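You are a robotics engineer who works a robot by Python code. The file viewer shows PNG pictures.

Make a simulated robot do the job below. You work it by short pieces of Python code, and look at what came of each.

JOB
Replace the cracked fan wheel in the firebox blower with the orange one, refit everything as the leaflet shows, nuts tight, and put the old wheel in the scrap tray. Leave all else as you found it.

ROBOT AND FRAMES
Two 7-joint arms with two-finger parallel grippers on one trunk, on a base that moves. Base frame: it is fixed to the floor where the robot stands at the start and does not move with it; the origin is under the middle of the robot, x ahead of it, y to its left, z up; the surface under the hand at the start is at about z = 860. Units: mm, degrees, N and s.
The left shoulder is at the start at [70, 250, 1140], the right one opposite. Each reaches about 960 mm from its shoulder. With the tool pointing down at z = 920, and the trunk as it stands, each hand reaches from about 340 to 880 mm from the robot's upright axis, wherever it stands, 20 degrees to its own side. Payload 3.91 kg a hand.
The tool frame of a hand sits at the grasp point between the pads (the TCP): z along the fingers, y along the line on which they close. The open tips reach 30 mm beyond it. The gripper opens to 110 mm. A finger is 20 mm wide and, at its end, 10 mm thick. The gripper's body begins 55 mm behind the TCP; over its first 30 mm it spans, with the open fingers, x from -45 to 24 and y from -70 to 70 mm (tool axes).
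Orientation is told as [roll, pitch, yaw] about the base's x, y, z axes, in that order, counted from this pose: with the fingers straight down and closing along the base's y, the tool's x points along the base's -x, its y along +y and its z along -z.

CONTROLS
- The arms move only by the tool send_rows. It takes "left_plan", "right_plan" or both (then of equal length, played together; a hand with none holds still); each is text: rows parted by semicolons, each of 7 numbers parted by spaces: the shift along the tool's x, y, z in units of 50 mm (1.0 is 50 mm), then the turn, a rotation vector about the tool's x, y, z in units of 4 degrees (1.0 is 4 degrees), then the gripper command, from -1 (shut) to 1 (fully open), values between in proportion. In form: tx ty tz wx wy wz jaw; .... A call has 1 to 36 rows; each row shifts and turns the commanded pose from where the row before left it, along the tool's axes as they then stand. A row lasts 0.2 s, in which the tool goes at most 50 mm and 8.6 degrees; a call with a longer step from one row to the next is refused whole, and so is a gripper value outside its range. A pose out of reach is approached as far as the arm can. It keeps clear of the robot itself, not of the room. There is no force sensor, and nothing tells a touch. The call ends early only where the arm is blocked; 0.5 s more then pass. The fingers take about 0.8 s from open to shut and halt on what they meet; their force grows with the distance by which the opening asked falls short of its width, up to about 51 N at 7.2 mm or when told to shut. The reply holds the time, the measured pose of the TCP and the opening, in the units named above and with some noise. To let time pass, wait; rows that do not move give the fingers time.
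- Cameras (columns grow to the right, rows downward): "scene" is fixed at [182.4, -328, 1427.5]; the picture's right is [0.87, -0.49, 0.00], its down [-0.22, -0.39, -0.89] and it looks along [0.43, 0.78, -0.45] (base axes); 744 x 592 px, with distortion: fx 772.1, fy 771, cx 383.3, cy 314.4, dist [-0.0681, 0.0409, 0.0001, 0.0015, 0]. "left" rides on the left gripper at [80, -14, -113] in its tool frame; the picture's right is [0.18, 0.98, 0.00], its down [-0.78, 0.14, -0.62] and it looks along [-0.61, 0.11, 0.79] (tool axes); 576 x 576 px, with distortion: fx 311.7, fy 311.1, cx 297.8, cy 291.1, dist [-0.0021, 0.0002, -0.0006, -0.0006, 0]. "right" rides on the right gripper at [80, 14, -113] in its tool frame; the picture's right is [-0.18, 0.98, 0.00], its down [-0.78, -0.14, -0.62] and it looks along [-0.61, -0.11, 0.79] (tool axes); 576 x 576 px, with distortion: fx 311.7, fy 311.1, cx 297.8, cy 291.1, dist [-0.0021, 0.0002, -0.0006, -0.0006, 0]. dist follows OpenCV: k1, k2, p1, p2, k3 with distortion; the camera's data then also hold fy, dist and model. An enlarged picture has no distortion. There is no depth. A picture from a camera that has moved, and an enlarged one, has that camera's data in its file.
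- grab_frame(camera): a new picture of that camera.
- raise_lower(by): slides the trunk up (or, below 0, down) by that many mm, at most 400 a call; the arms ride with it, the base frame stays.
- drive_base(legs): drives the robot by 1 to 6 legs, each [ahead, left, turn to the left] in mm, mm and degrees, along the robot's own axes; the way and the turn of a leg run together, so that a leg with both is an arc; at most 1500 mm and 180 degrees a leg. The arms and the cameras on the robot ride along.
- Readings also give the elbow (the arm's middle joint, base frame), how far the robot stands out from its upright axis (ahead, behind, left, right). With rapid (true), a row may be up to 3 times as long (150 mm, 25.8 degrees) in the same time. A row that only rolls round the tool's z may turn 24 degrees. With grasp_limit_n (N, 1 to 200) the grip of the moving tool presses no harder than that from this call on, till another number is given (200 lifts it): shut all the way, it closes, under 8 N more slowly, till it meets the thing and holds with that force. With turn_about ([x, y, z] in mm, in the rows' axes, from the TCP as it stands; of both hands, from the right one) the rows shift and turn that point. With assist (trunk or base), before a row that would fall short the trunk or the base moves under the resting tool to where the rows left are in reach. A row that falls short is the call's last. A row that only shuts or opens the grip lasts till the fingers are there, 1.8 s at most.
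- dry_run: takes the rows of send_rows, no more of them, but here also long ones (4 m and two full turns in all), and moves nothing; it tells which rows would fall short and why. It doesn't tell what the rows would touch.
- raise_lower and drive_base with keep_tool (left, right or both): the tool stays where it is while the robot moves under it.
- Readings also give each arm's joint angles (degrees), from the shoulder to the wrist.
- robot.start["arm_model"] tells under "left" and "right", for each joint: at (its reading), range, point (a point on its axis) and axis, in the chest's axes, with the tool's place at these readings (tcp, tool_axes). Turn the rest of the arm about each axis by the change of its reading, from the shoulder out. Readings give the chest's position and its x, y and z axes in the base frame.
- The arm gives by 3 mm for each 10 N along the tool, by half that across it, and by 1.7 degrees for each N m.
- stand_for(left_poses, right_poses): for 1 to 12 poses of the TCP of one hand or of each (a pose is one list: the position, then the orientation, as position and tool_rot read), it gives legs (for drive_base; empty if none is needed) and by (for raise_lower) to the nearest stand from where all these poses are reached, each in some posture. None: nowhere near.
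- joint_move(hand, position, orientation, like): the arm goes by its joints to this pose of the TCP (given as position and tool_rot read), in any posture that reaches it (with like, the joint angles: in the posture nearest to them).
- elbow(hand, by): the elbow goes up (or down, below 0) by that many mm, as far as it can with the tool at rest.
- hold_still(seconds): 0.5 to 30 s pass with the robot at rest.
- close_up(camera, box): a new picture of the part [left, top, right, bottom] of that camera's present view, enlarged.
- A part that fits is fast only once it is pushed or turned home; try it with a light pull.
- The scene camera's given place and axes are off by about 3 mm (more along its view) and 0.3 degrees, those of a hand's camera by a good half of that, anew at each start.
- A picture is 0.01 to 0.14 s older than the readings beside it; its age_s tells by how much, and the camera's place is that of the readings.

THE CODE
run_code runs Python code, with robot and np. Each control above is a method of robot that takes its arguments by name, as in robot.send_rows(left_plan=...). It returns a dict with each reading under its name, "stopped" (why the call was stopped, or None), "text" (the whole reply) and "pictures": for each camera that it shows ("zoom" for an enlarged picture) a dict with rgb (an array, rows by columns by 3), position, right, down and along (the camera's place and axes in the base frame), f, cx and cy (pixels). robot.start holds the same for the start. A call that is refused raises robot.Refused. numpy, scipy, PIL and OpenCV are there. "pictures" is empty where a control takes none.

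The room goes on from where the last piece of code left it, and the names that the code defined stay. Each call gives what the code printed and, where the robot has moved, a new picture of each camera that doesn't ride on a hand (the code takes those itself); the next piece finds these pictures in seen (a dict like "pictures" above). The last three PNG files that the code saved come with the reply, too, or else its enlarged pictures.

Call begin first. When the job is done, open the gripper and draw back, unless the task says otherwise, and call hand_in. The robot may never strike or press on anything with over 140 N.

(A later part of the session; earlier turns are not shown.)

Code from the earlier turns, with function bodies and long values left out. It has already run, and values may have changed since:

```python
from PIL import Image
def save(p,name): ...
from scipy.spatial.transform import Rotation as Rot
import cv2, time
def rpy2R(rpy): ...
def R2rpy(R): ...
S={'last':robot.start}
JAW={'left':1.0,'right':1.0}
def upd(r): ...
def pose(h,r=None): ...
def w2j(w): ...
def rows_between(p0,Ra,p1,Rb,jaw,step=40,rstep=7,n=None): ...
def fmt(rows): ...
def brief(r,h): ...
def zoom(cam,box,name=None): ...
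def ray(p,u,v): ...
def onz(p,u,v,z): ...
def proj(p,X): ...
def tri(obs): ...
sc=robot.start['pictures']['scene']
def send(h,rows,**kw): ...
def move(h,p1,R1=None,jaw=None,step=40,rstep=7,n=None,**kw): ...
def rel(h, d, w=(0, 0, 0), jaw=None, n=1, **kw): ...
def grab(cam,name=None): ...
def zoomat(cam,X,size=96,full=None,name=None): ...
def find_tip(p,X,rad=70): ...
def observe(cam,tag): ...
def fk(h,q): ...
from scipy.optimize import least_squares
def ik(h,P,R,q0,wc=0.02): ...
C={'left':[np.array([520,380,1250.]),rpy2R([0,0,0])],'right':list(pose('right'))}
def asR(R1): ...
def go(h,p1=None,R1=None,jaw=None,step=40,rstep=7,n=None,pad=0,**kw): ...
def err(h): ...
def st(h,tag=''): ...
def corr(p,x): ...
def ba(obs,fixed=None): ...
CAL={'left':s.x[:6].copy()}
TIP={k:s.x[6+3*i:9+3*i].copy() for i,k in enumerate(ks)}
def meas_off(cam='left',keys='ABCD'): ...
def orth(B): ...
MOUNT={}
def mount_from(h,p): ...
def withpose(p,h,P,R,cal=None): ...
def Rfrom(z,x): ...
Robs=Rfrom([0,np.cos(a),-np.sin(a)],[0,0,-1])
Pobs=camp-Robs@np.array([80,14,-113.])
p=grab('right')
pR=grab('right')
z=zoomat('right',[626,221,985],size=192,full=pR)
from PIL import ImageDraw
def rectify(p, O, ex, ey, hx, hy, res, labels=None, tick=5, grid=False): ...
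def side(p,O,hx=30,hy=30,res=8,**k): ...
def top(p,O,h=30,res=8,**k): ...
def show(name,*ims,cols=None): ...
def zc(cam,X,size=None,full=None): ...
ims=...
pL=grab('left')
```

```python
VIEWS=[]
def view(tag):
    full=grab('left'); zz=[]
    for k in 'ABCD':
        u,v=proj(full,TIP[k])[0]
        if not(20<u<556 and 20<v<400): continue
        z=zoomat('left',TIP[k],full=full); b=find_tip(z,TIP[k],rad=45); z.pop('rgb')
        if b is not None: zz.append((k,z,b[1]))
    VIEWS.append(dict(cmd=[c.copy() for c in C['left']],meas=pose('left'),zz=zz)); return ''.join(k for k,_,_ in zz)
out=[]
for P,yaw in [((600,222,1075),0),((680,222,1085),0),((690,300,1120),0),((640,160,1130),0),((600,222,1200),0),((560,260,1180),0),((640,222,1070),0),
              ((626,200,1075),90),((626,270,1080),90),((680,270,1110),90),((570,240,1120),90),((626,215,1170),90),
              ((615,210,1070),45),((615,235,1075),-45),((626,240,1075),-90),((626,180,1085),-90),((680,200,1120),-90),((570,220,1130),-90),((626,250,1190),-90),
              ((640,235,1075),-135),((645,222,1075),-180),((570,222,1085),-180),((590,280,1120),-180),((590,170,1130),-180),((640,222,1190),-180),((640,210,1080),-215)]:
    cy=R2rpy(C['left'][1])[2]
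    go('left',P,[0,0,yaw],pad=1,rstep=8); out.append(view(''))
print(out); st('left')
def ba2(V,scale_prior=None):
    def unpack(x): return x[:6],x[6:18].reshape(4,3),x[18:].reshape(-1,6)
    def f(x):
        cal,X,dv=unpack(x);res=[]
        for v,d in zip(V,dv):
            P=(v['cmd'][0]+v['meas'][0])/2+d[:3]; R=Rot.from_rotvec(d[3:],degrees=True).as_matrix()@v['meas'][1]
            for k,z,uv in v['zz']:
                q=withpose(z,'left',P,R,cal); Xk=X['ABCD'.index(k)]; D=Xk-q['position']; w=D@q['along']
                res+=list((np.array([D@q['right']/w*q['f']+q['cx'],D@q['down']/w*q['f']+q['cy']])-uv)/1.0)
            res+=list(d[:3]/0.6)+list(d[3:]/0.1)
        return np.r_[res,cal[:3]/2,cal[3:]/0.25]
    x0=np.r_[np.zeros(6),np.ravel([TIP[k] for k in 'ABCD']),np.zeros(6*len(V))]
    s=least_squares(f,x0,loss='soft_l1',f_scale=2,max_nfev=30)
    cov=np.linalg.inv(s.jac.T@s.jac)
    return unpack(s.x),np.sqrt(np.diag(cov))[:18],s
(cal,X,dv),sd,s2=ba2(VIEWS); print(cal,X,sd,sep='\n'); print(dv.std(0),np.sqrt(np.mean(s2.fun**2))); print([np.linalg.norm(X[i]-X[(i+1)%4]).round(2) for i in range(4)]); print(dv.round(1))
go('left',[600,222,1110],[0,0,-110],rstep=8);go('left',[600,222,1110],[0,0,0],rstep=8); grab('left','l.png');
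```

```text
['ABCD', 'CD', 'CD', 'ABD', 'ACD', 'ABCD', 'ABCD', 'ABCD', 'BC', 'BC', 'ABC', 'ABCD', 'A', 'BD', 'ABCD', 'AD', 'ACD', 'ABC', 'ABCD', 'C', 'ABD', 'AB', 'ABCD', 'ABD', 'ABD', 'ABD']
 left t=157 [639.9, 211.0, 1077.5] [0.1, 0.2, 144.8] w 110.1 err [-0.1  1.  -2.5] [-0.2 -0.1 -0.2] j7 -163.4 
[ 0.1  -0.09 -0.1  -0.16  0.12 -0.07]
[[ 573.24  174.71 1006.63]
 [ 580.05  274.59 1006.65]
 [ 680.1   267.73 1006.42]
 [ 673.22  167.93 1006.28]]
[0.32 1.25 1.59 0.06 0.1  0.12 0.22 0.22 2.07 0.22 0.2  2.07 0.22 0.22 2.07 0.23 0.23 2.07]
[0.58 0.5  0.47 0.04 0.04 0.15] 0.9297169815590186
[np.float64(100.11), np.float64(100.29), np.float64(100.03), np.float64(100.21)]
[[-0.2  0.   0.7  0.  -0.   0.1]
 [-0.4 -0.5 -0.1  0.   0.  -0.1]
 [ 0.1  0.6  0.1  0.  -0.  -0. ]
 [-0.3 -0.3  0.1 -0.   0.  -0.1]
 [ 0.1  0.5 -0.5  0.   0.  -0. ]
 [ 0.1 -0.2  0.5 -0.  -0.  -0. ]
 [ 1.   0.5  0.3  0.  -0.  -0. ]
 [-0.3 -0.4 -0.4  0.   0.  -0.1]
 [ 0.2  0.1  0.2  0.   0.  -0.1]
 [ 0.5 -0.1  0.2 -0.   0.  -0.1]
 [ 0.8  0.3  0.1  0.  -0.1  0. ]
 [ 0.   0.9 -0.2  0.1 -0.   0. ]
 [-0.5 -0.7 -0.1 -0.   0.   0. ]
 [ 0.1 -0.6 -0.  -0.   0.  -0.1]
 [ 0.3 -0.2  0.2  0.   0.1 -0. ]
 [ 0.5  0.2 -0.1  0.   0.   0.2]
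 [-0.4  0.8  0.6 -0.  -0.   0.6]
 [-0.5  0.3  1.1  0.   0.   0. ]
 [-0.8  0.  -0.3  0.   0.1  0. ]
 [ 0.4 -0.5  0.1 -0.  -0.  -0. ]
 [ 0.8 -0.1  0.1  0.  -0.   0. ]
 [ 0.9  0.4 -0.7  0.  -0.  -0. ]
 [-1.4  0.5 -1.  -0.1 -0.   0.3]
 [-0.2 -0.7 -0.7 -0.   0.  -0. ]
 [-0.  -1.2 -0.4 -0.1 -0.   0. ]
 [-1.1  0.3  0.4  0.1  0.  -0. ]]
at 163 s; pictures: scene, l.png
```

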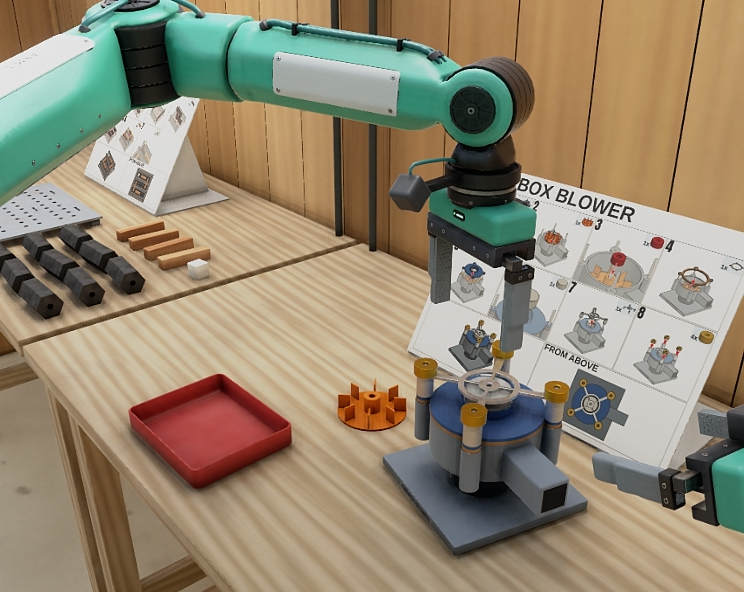

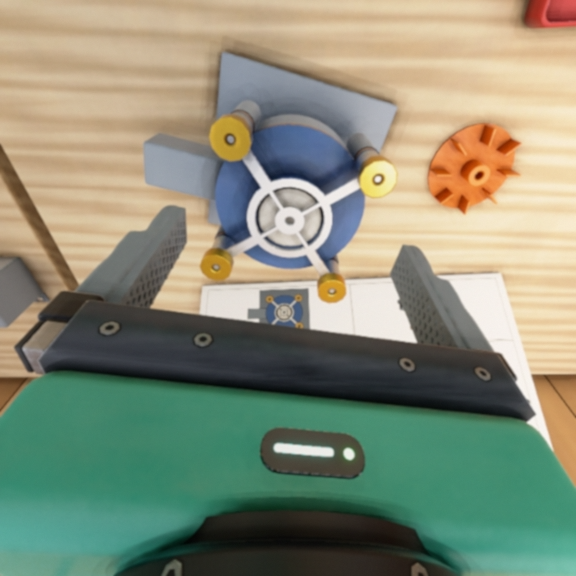

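```python
CAL['left']=cal.copy(); TIP={k:X[i].copy() for i,k in enumerate('ABCD')}
for k in TIP: TIP[k][2]=1006.5
CEN=np.mean(list(TIP.values()),0); print(CEN)
# scene camera: rotation-only fix from nut top centres
o=[]
for k,xy in dict(A=(564,175.7),B=(570,274.3),D=(662.3,169.3)).items():
    o.append(dict(k=k,p=sc,uv=proj(sc,[*xy,1008.0])[0]))
def fs(x): return np.ravel([proj(corr(sc,x),TIP[q['k']]+[0,0,2])[0]-q['uv'] for q in o]).tolist()+list(x[:3]*0.05)+list(x[3:]*0.3)
s3=least_squares(fs,np.zeros(6)); print(s3.x,s3.fun); CAL['scene']=s3.x
go('left',[*TIP['A'][:2],1075],[0,0,16],jaw=w2j(38)); go('left',[*TIP['A'][:2],1046],pad=1); st('left')
def sideR(X,hx=30,hy=30,res=8,size=96,**k):
    return side(zc('right',X,size,full=pR),X,hx,hy,res,**k)
def sideS(X,hx=30,hy=30,res=8,size=124,**k):
    return side(zc('scene',X,size),X,hx,hy,res,**k)
def camL(full=None,box=None):
    return zoom('left',box or [200,110,392,302])['rgb'][::-1,::-1]
show('z1.png',sideR(TIP['A'],grid=True),sideS(TIP['A'],grid=True),camL())
```

```text
[ 626.65  221.24 1006.5 ]
[ 1.2  -1.12 -5.4   0.16  0.48 -0.  ] [-0.   -0.02 -0.08 -0.01  0.08  0.02  0.06 -0.06 -0.27  0.05  0.14 -0.  ]
 left t=165 [572.6, 173.8, 1044.1] [-0.1, 0.0, 16.0] w 37.6 err [-0.6 -0.9 -1.9] [-0.1 -0.   0. ] j7 79.1
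at 165 s; pictures: scene, z1.png
```

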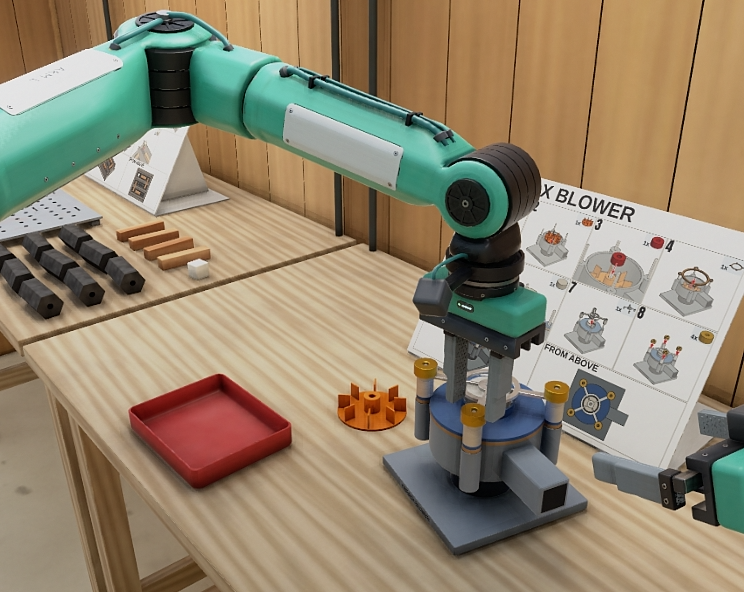

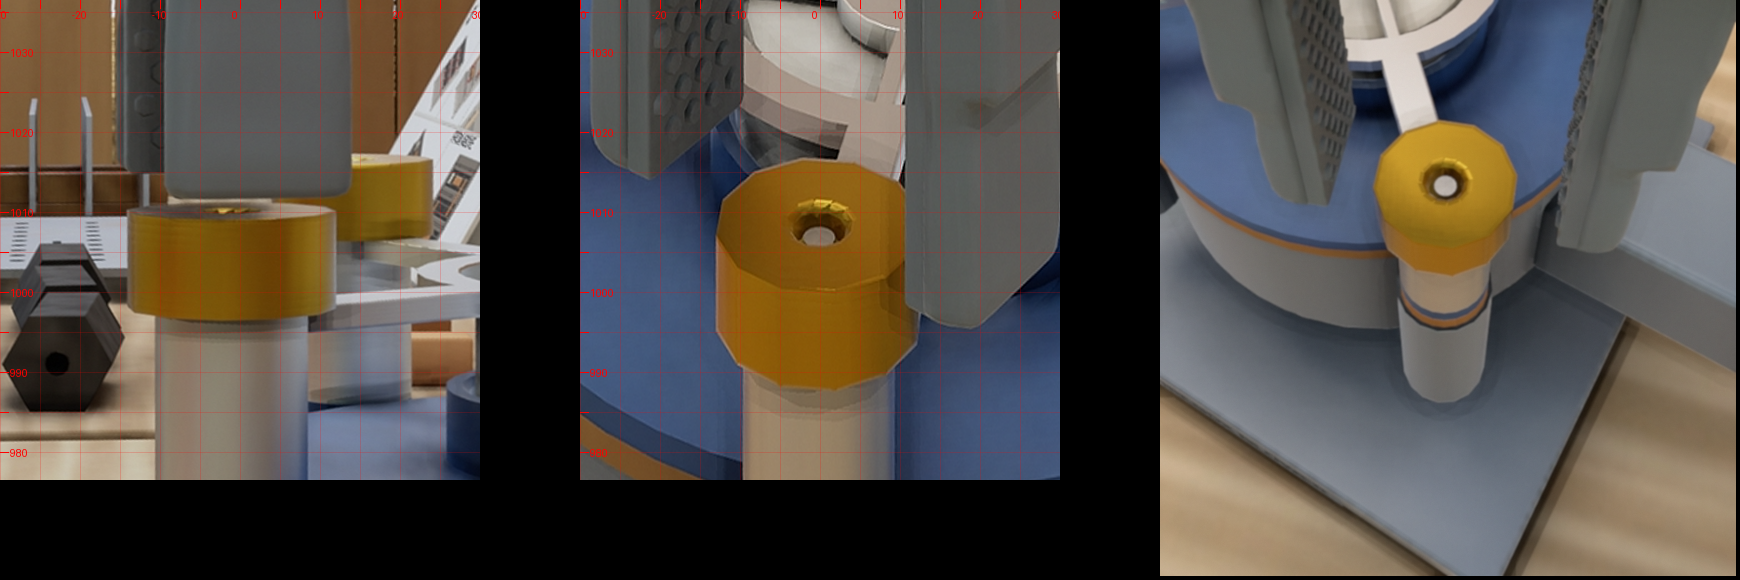

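```python
# height fix: nut top is at 1010.3 in the readings' frame
MOUNT['left']=(np.array([80,-14,-113-1.8]),MOUNT['left'][1])
Bm=MOUNT['left'][1]
CALrep={'left':CAL['left']+np.r_[Bm.T@np.array([0,0,-1.8]),0,0,0]}
for k in TIP: TIP[k][2]=1008.3
CEN[2]=1008.3
s3=least_squares(fs,np.zeros(6)); CAL['scene']=s3.x
def zc(cam,X,size=None,full=None):
    size=size or (124 if cam=='scene' else 96)
    if cam=='scene': full=sc
    z=zoomat(cam,X,size,full)
    if cam=='left':
        Pm,Rm=pose('left'); Pc=C['left'][0]
        q=corr(z,CALrep['left']); q2=withpose(z,'left',Pm,Rm); q3=withpose(z,'left',Pc+[0,0,-0.9],Rm)
        q2['position']=(q['position']+q2['position']+q3['position'])/3
        return q2
    return corr(z,CAL[cam])
YAW={'left':16.}
def roll_rows(dyaw,jaw,per=20):
    n=max(1,int(np.ceil(abs(dyaw)/per)))
    return [[0,0,0,0,0,-dyaw/n/4,jaw]]*n
def roll(dyaw,per=20,h='left',**kw):
    r=send(h,roll_rows(dyaw,JAW[h],per),**kw)
    C[h][1]=C[h][1]@Rot.from_euler('z',-dyaw,degrees=True).as_matrix(); YAW[h]+=dyaw
    if r['stopped']: print('!!! roll stopped; pose',pose(h)[0],R2rpy(pose(h)[1]))
    return r
def rollto(y,**kw):
    if abs(y-YAW['left'])>1e-6: return roll(y-YAW['left'],**kw)
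def jaw(w=None,h='left',**kw):
    JAW[h]=-1. if w is None else w2j(w)
    return send(h,[[0]*6+[JAW[h]]],**kw)
def gz(z,**kw):
    p=C['left'][0].copy();p[2]=z; return go('left',p,**kw)
rollto(-224); st('left')
gz(1031.5,step=10,pad=1); st('left')
a=sideR(TIP['A'],grid=True)
jaw(); st('left')
show('z1.png',a,sideR(TIP['A'],grid=True),sideS(TIP['A'],grid=True),camL(),cols=2)
```

```text
left t=168 [573.6, 175.0, 1043.2] [0.1, -0.2, 135.9] w 37.6 err [ 0.4  0.3 -2.8] [ 0.1  0.2 -0.1] j7 -160.8 
 left t=169 [573.2, 175.7, 1030.3] [0.2, -0.2, 136.1] w 37.6 err [-0.   1.  -1.2] [-0.   0.3  0.1] j7 -160.5 
 left t=169 [573.3, 176.0, 1030.4] [0.2, -0.2, 136.0] w 23.9 err [ 0.1  1.3 -1.1] [-0.   0.3  0. ] j7 -160.6
at 169 s; pictures: scene, z1.png
```

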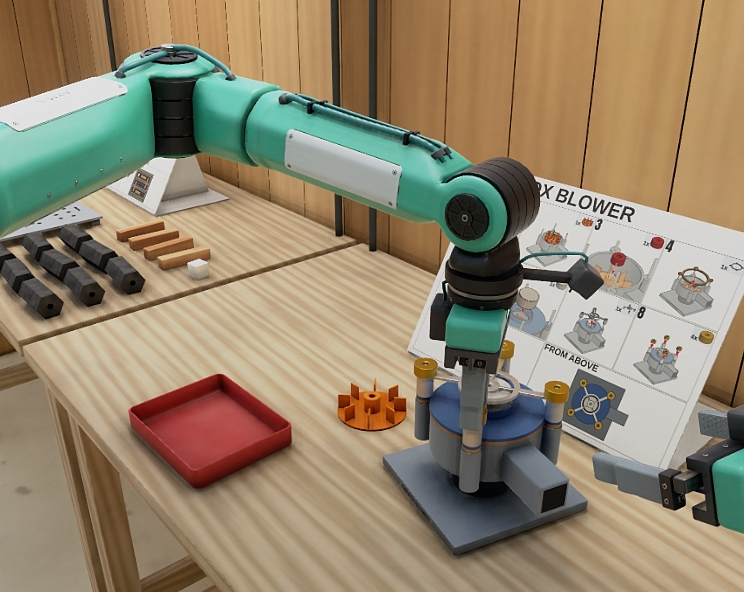

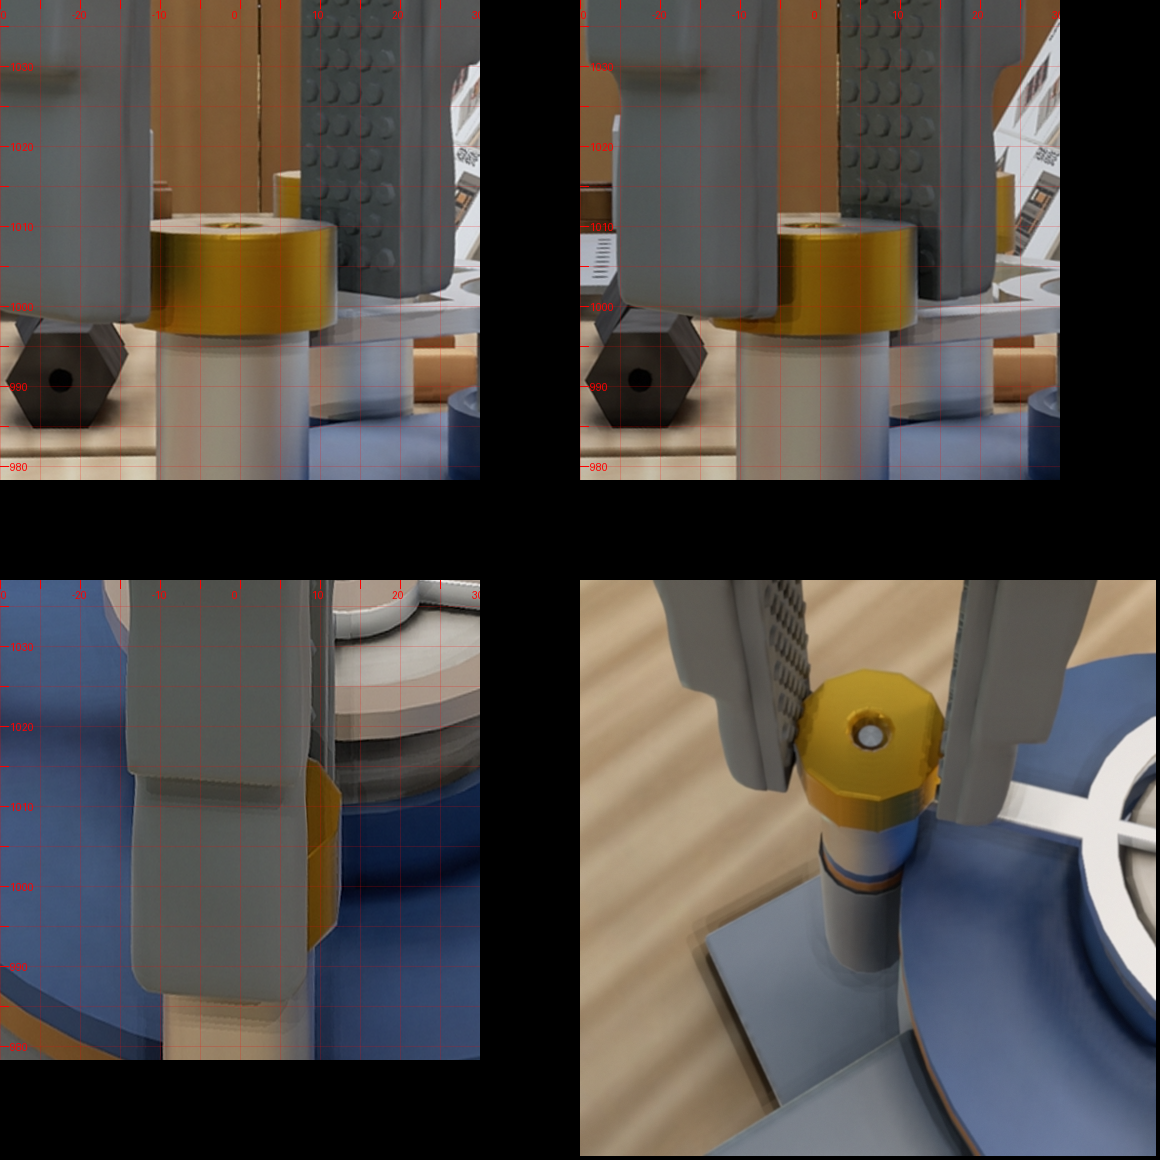

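```python
roll(40,per=8); st('left')
a=camL(); b=sideR(TIP['A'],grid=True)
roll(60,per=15); st('left')
show('z1.png',a,b,camL(),sideR(TIP['A'],grid=True),cols=2)
```

```text
left t=171 [573.1, 175.9, 1030.5] [0.2, -0.2, 175.6] w 23.9 err [-0.1  1.2 -1. ] [-0.2  0.2 -0.4] j7 -121.0 
 left t=172 [573.2, 175.5, 1030.6] [0.2, -0.1, -124.0] w 23.9 err [-0.   0.8 -0.9] [-0.2 -0.1  0. ] j7 -60.6
at 172 s; pictures: scene, z1.png
```

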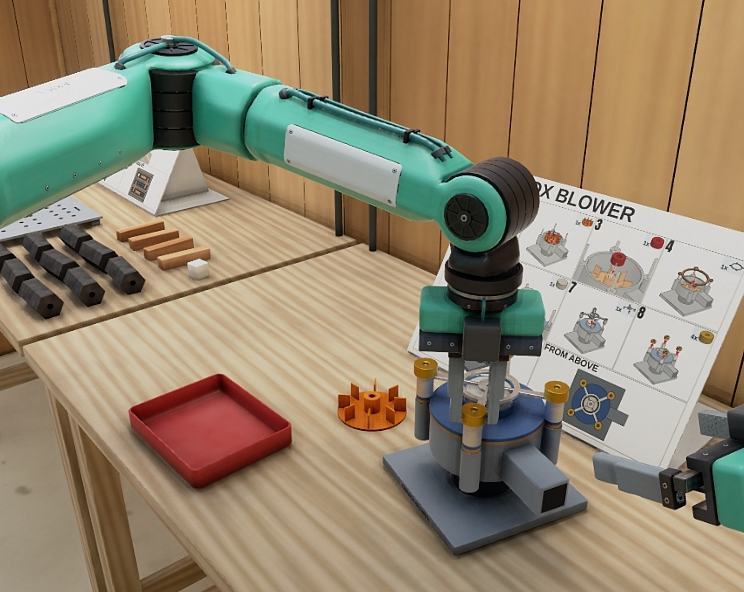

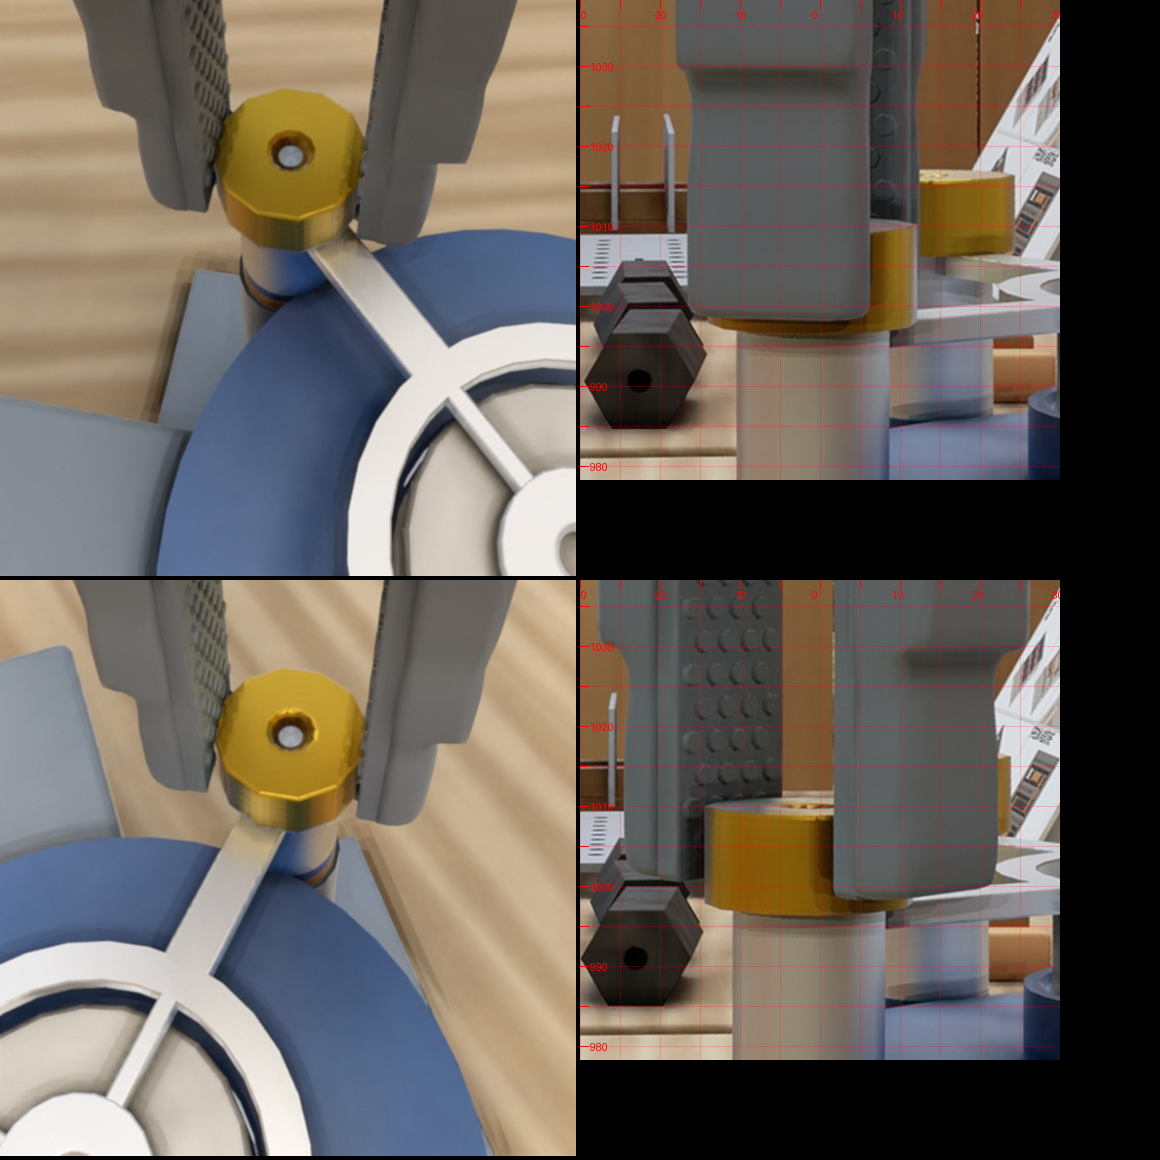

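```python
TURN={k:0. for k in 'ABCD'}
rollto(76,per=22); st('left'); TURN['A']=300
ims=[]
jaw(34); rollto(-224,per=24); 
def nutside(k): return sideR(TIP[k]+[0,0,-2],20,16,14,size=96,grid=True,tick=5)
rollto(-254+30)
for i in range(2):
    jaw(); st('left','grip'); rollto(76,per=22); TURN['A']+=300; st('left'); ims.append(nutside('A')); jaw(34); rollto(-224,per=24)
show('z1.png',*ims,camL(),cols=3)
```

```text
left t=174 [572.3, 175.2, 1030.5] [0.1, -0.1, 76.1] w 23.9 err [-0.9  0.5 -1. ] [0.1 0.1 0.1] j7 139.5 
grip left t=179 [573.9, 175.4, 1027.9] [-0.1, 0.1, 135.7] w 24.3 err [ 0.7  0.7 -3.6] [ 0.  -0.1 -0.3] j7 -160.6 
 left t=182 [572.8, 176.3, 1028.5] [0.1, 0.2, 75.9] w 24.3 err [-0.4  1.6 -3. ] [-0.2  0.1 -0.1] j7 139.4 
grip left t=186 [573.3, 175.6, 1029.8] [-0.1, 0.1, 135.7] w 24.1 err [ 0.1  0.9 -1.7] [ 0.  -0.1 -0.3] j7 -160.7 
 left t=189 [573.0, 175.7, 1029.2] [0.0, 0.0, 75.9] w 24.1 err [-0.2  1.  -2.3] [ 0.   0.  -0.1] j7 139.4
at 193 s; pictures: scene, z1.png
```

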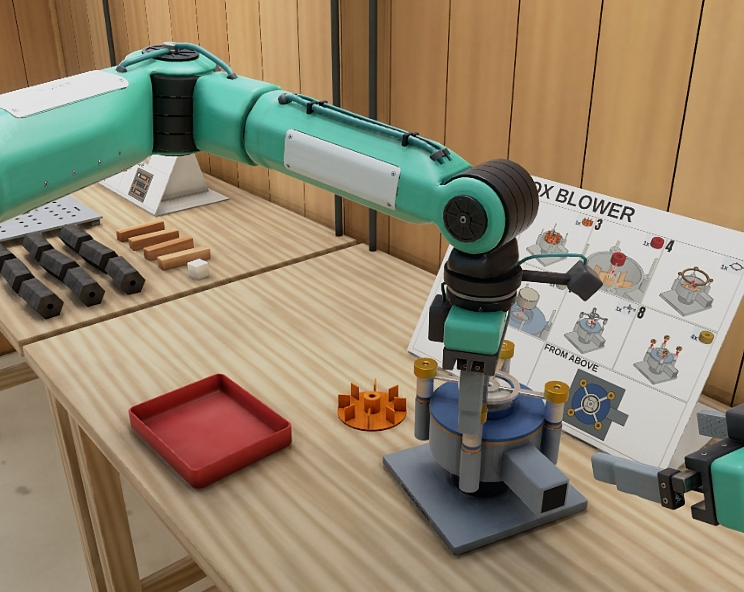

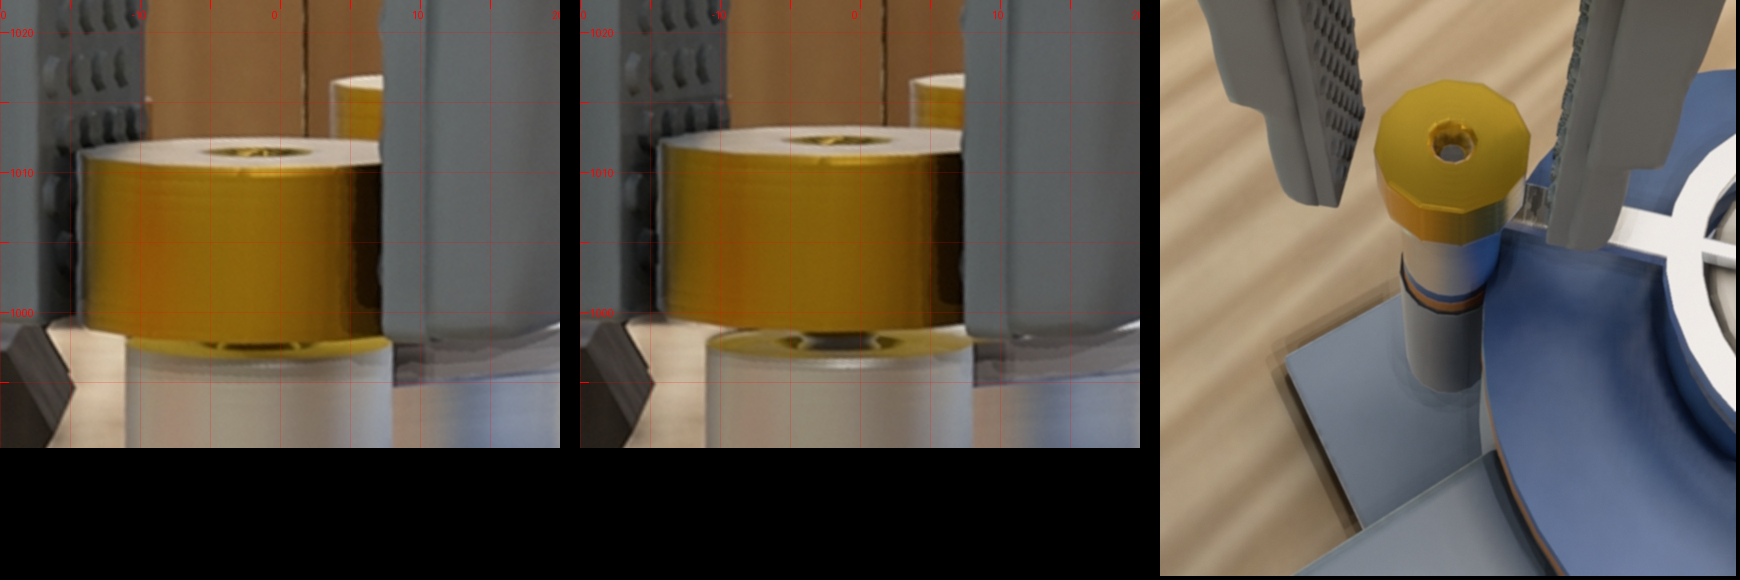

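```python
def nut_meas(k,dz=0):
    O=TIP[k]+[0,0,2+dz]
    z=zc('right',O,96,full=pR); d=O-z['position'];d[2]=0;d/=np.linalg.norm(d)
    res=10; im=rectify(z,O,np.cross(d,[0,0,1]),[0,0,1],20,24,res)
    hsv=cv2.cvtColor(im,cv2.COLOR_RGB2HSV).astype(int)
    g=((hsv[...,1]>170)&(hsv[...,0]>15)&(hsv[...,0]<32)&(hsv[...,2]>70))
    col=g[:,200-70:200+20].mean(1)>0.7
    # longest run
    best=(0,0);s=None
    for i,c in enumerate(list(col)+[False]):
        if c and s is None: s=i
        if not c and s is not None:
            if i-s>best[1]-best[0]: best=(s,i)
            s=None
    zt=O[2]+24-best[0]/res; zb=O[2]+24-best[1]/res
    return round(zt,2),round(zb,2),side(z,O,20,20,9,grid=True)
def stroke_out(k,y0,y1,pull=2.5):
    rise=TURN[k]/360
    if abs(YAW['left']-y0)>1e-6: rollto(y0,per=24)
    go('left',[*TIP[k][:2],1032.8+rise]); jaw(); w=S['last']['left_gripper_width']
    rollto(y1,per=23); TURN[k]+=y1-y0; rise=TURN[k]/360
    gz(1032.8+rise+pull,pad=1)
    zt,zb,im=nut_meas(k); e,_=err('left')
    print(k,'turns %.2f'%rise,'w',w,S['last']['left_gripper_width'],'top',zt,'bot',zb,'top-rise %.2f'%(zt-rise),'err',e.round(1))
    return zt-rise,im
ims=[];base=None
for i in range(11):
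    v,im=stroke_out('A',-224,76); ims.append(im)
    if base is None: base=v
    if abs(v-base)>0.9: print('moved'); break
    gz(1032.8+TURN['A']/360); jaw(34)
show('z1.png',*ims,cols=4)
```

```text
A turns 3.33 w 24.1 24.1 top 1014.1 bot 1001.7 top-rise 1010.77 err [ 1.1  1.1 -5.2]
A turns 4.17 w 24.1 24.1 top 1016.5 bot 1004.2 top-rise 1012.33 err [-2.5  0.6 -4. ]
moved
at 207 s; pictures: scene, z1.png
```

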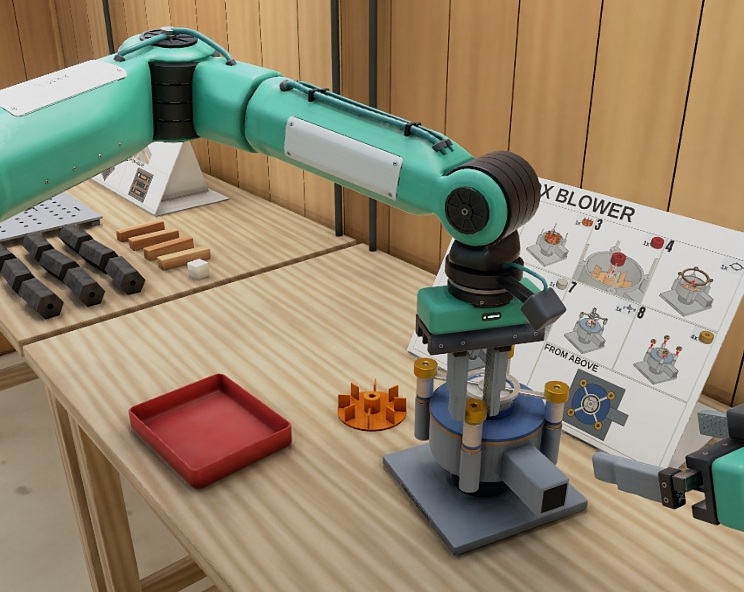

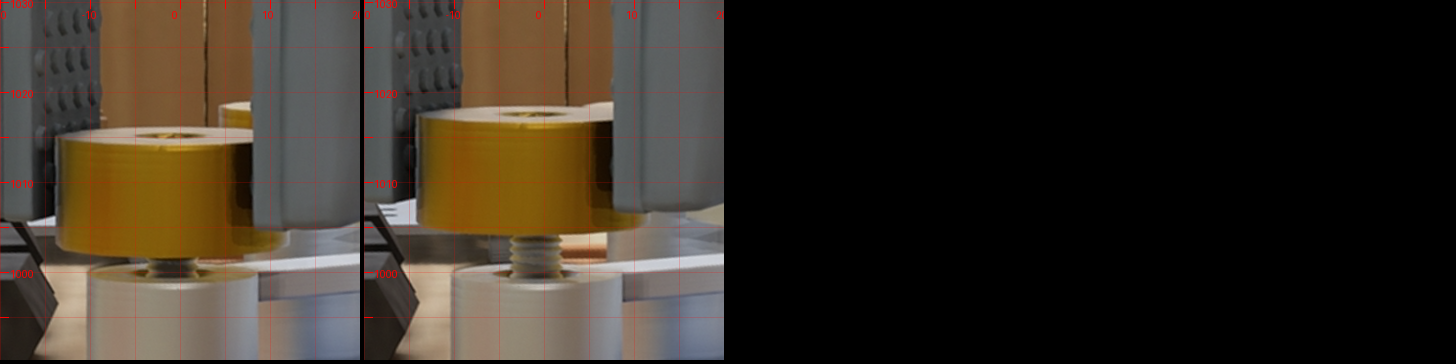

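```python
print(pR['position'],pR['along'],grab('right')['position'],grab('right')['along'])
z0=C['left'][0][2]; ims=[]
for dz in (3,6,12):
    gz(z0+dz,pad=1); zt,zb,im=nut_meas('A',4); ims.append(im); print(dz,zt,zb); st('left')
    if dz==3 and zb<1005.5: break
show('z1.png',*ims,camL())
```

```text
[ 614.4 -158.2 1037.5] [0.11 0.96 0.27] [ 614.6 -157.  1039.6] [0.11 0.96 0.27]
3 1019.3 1007.2
 left t=207 [573.1, 174.3, 1038.7] [0.1, -0.1, 75.8] w 24.1 err [-0.1 -0.4 -3.8] [ 0.1  0.1 -0.2] j7 139.1 
6 1022.3 1010.0
 left t=208 [572.4, 173.0, 1043.0] [0.1, 0.2, 75.6] w 24.1 err [-0.8 -1.7 -2.5] [-0.2  0.1 -0.4] j7 139.0 
12 1027.6 1015.1
 left t=208 [574.8, 173.9, 1048.1] [0.1, 0.2, 75.6] w 24.1 err [ 1.6 -0.8 -3.4] [-0.2  0.1 -0.4] j7 138.7
at 208 s; pictures: scene
```

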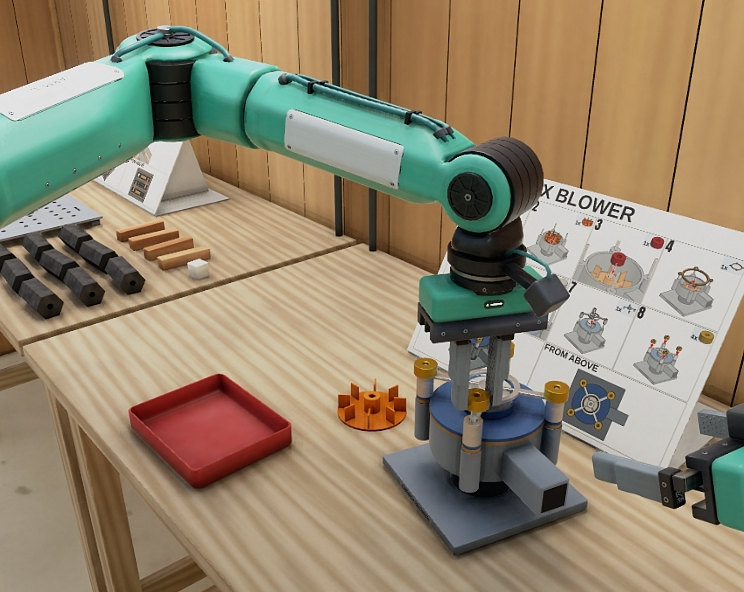

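```python
CNT=[0]
_show=show
def show(name,*ims,cols=None):
    CNT[0]+=1; _show('s%03d_%s'%(CNT[0],name),*ims,cols=cols)
RFIX={k:np.array(pR[k]).copy() for k in ('position','right','down','along')}
def fixL(z):
    Pm,Rm=pose('left')
    q=corr(z,CALrep['left']); q2=withpose(z,'left',Pm,Rm)
    q2['position']=(q['position']+q2['position'])/2
    return q2
def zc(cam,X,size=None,full=None):
    size=size or (124 if cam=='scene' else 96)
    if cam=='scene': full=sc
    z=zoomat(cam,X,size,full)
    if cam=='left': return fixL(z)
    if cam=='right': z=dict(z); z.update(RFIX); return z
    return corr(z,CAL[cam])
def gL(): return fixL(grab('left'))
gz(1085); a=camL()
go('left',[440,170,1085]); st('left')
go('left',[440,170,960]); st('left'); p1=gL()
go('left',[440,230,960]); st('left'); p2=gL()
go('left',[440,170,1000]); st('left'); p3=gL()
def sweep(pa,pb,O,h=25,zs=np.arange(850,870,.5)):
    sc_=[]
    for z in zs:
        A=[cv2.cvtColor(rectify(p,[O[0],O[1],z],[1,0,0],[0,1,0],h,h,2),cv2.COLOR_RGB2GRAY).astype('f4') for p in (pa,pb)]
        A=[x-cv2.GaussianBlur(x,(0,0),10) for x in A]
        sc_.append((A[0]*A[1]).sum()/np.sqrt((A[0]**2).sum()*(A[1]**2).sum()))
    i=int(np.argmax(sc_)); return zs[i],round(float(sc_[i]),3)
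go('left',[390,190,960]); st('left'); p4=gL()
print(sweep(p1,p2,[410,150]),sweep(p1,p4,[405,140]),sweep(p3,p4,[405,140]))
show('a.png',a,p1['rgb'][::-1,::-1],p4['rgb'][::-1,::-1]); show('b.png',sideR(TIP['A']-[0,0,15],grid=True),sideR(TIP['D']-[0,0,15],grid=True))
```

```text
left t=210 [437.1, 169.2, 1082.6] [0.2, 0.2, 75.6] w 24.1 err [-2.9 -0.8 -2.4] [-0.1  0.2 -0.4] j7 155.8 
 left t=212 [439.0, 173.9, 957.1] [0.1, 0.2, 75.6] w 24.1 err [-1.   3.9 -2.9] [-0.2  0.1 -0.4] j7 157.2 
 left t=213 [439.5, 231.0, 956.5] [0.2, 0.1, 75.6] w 24.1 err [-0.5  1.  -3.5] [-0.   0.2 -0.4] j7 149.0 
 left t=214 [441.0, 169.0, 999.0] [0.1, 0.2, 75.6] w 24.1 err [ 1. -1. -1.] [-0.2  0.1 -0.4] j7 156.5 
 left t=215 [389.2, 190.0, 958.5] [0.1, 0.2, 75.6] w 24.1 err [-0.8  0.  -1.5] [-0.2  0.1 -0.4] j7 161.1 
(np.float64(863.5), 0.125) (np.float64(857.0), 0.958) (np.float64(862.0), 0.964)
at 215 s; pictures: scene, s001_a.png, s002_b.png
```

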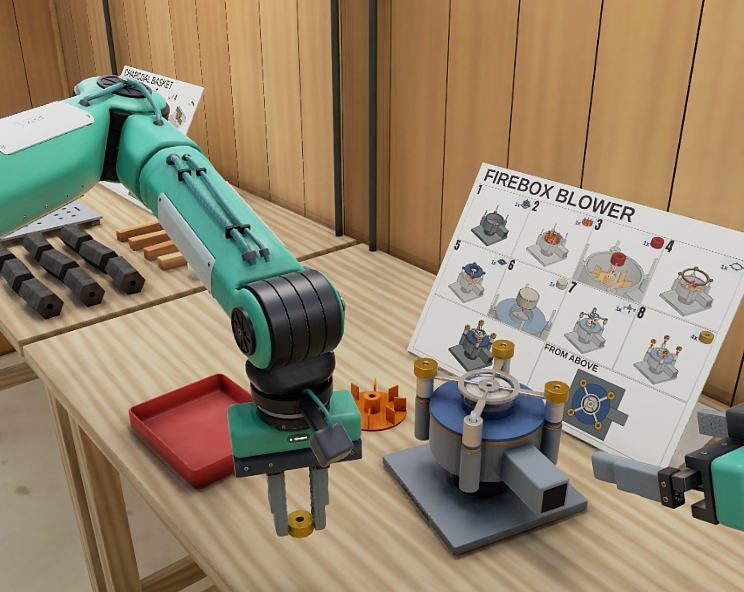

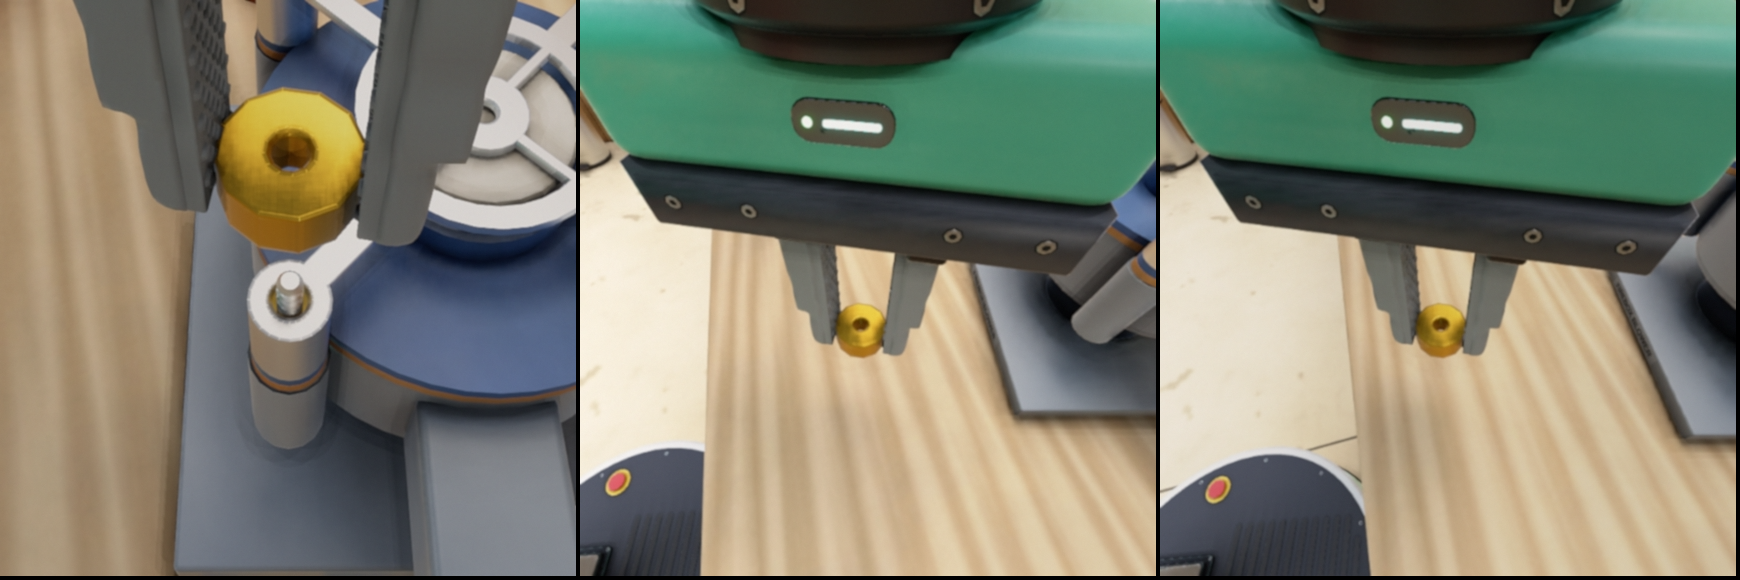

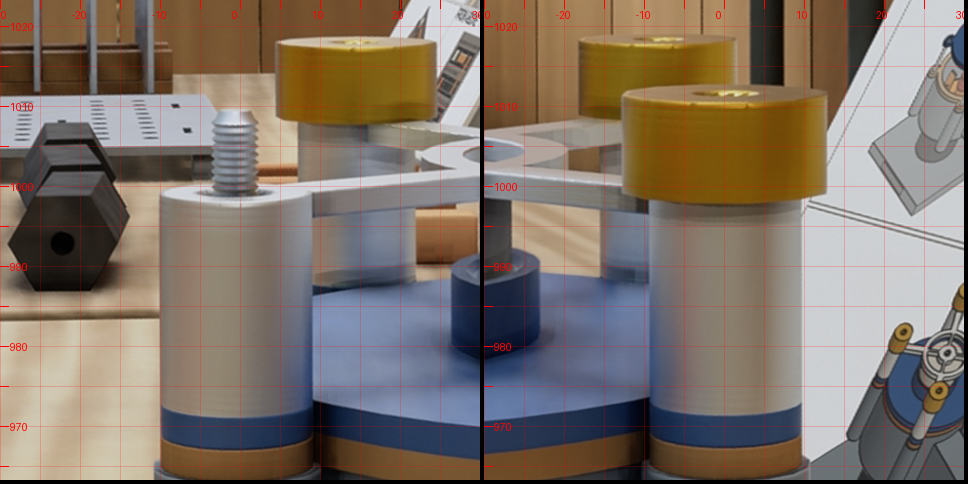

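```python
PARK={'A':np.array([440,170.]),'D':np.array([440,110.]),'B':np.array([440,230.]),'C':np.array([440,290.])}
go('left',[440,170,930]); gz(902,pad=1); st('left')
for z in (899,897,895,893.5,892):
    gz(z,pad=1); st('left',z)
show('a.png',camL(),sideS([440,170,870],grid=True))
```

```text
left t=217 [437.6, 171.1, 902.3] [0.1, 0.2, 75.6] w 24.1 err [-2.4  1.1  0.3] [-0.2  0.1 -0.4] j7 158.1 
899 left t=218 [437.9, 169.4, 899.3] [0.1, 0.2, 75.6] w 24.1 err [-2.1 -0.6  0.3] [-0.2  0.1 -0.4] j7 158.1 
897 left t=218 [438.7, 169.7, 895.3] [0.1, 0.2, 75.6] w 24.1 err [-1.3 -0.3 -1.7] [-0.2  0.1 -0.4] j7 158.1 
895 left t=219 [438.6, 170.1, 894.1] [0.1, 0.2, 75.6] w 24.1 err [-1.4  0.1 -0.9] [-0.2  0.1 -0.4] j7 158.1 
893.5 left t=219 [439.3, 171.2, 892.7] [0.1, 0.1, 75.6] w 24.1 err [-0.7  1.2 -0.8] [-0.1  0.1 -0.4] j7 158.2 
892 left t=220 [439.8, 171.2, 892.7] [0.1, 0.1, 75.6] w 24.1 err [-0.2  1.2  0.7] [-0.1  0.1 -0.4] j7 158.0
at 220 s; pictures: scene, s003_a.png
```

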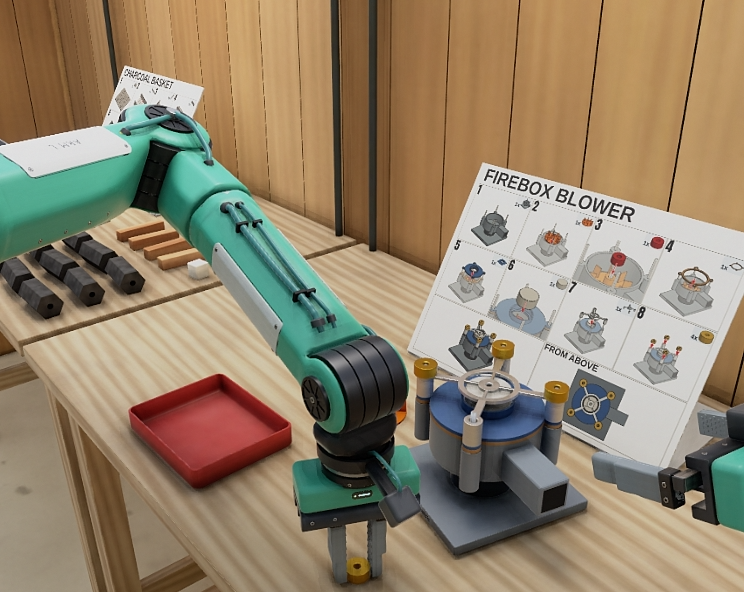

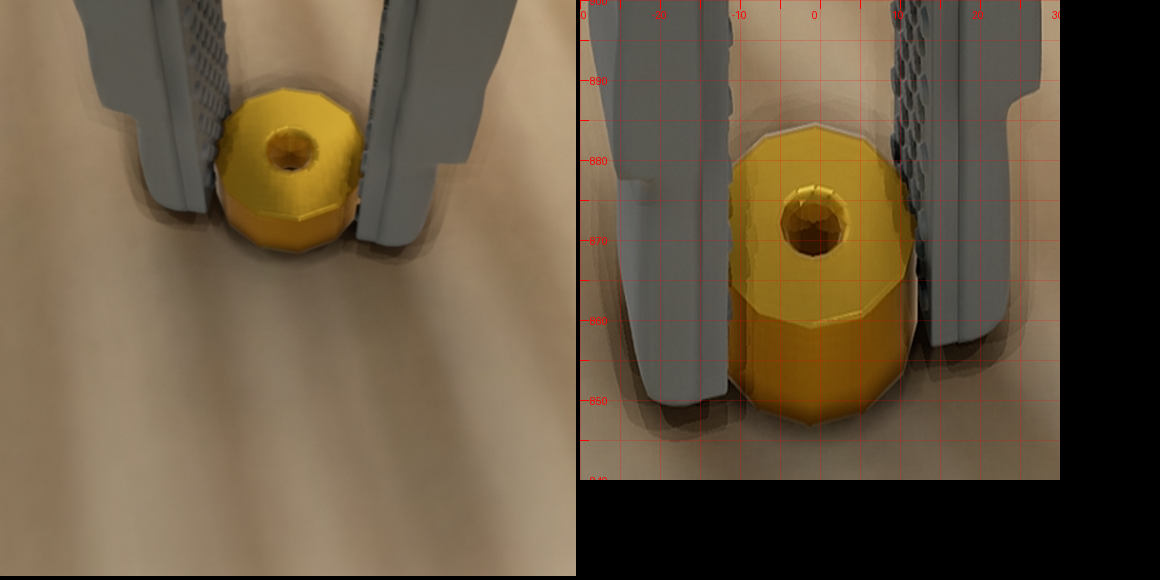

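```python
jaw(38); gz(930,step=15); gz(1085)
def yawrange(span_max=330):
    off=S['last']['left_joint angles'][6]-YAW['left']
    y0=16+30*np.ceil((-167-off-16)/30); y1=y0+30*np.floor((167-off-y0)/30)
    return float(y0),float(min(y1,y0+span_max))
def approach_nut(k):
    rollto(-44,per=24); go('left',[*TIP[k][:2],1085]); gz(1055)
    y0,y1=yawrange(); rollto(y0,per=24); 
    gz(1032.8,step=10,pad=1); st('left',k); print(y0,y1)
    return y0,y1
y0,y1=approach_nut('D')
show('a.png',sideR(TIP['D'],grid=True),sideS(TIP['D'],grid=True),camL())
```

```text
D left t=230 [673.4, 166.5, 1031.5] [0.1, -0.3, 165.9] w 38.2 err [ 0.2 -1.4 -1.3] [-0.   0.3 -0.1] j7 -143.0 
-194.0 106.0
at 230 s; pictures: scene, s004_a.png
```

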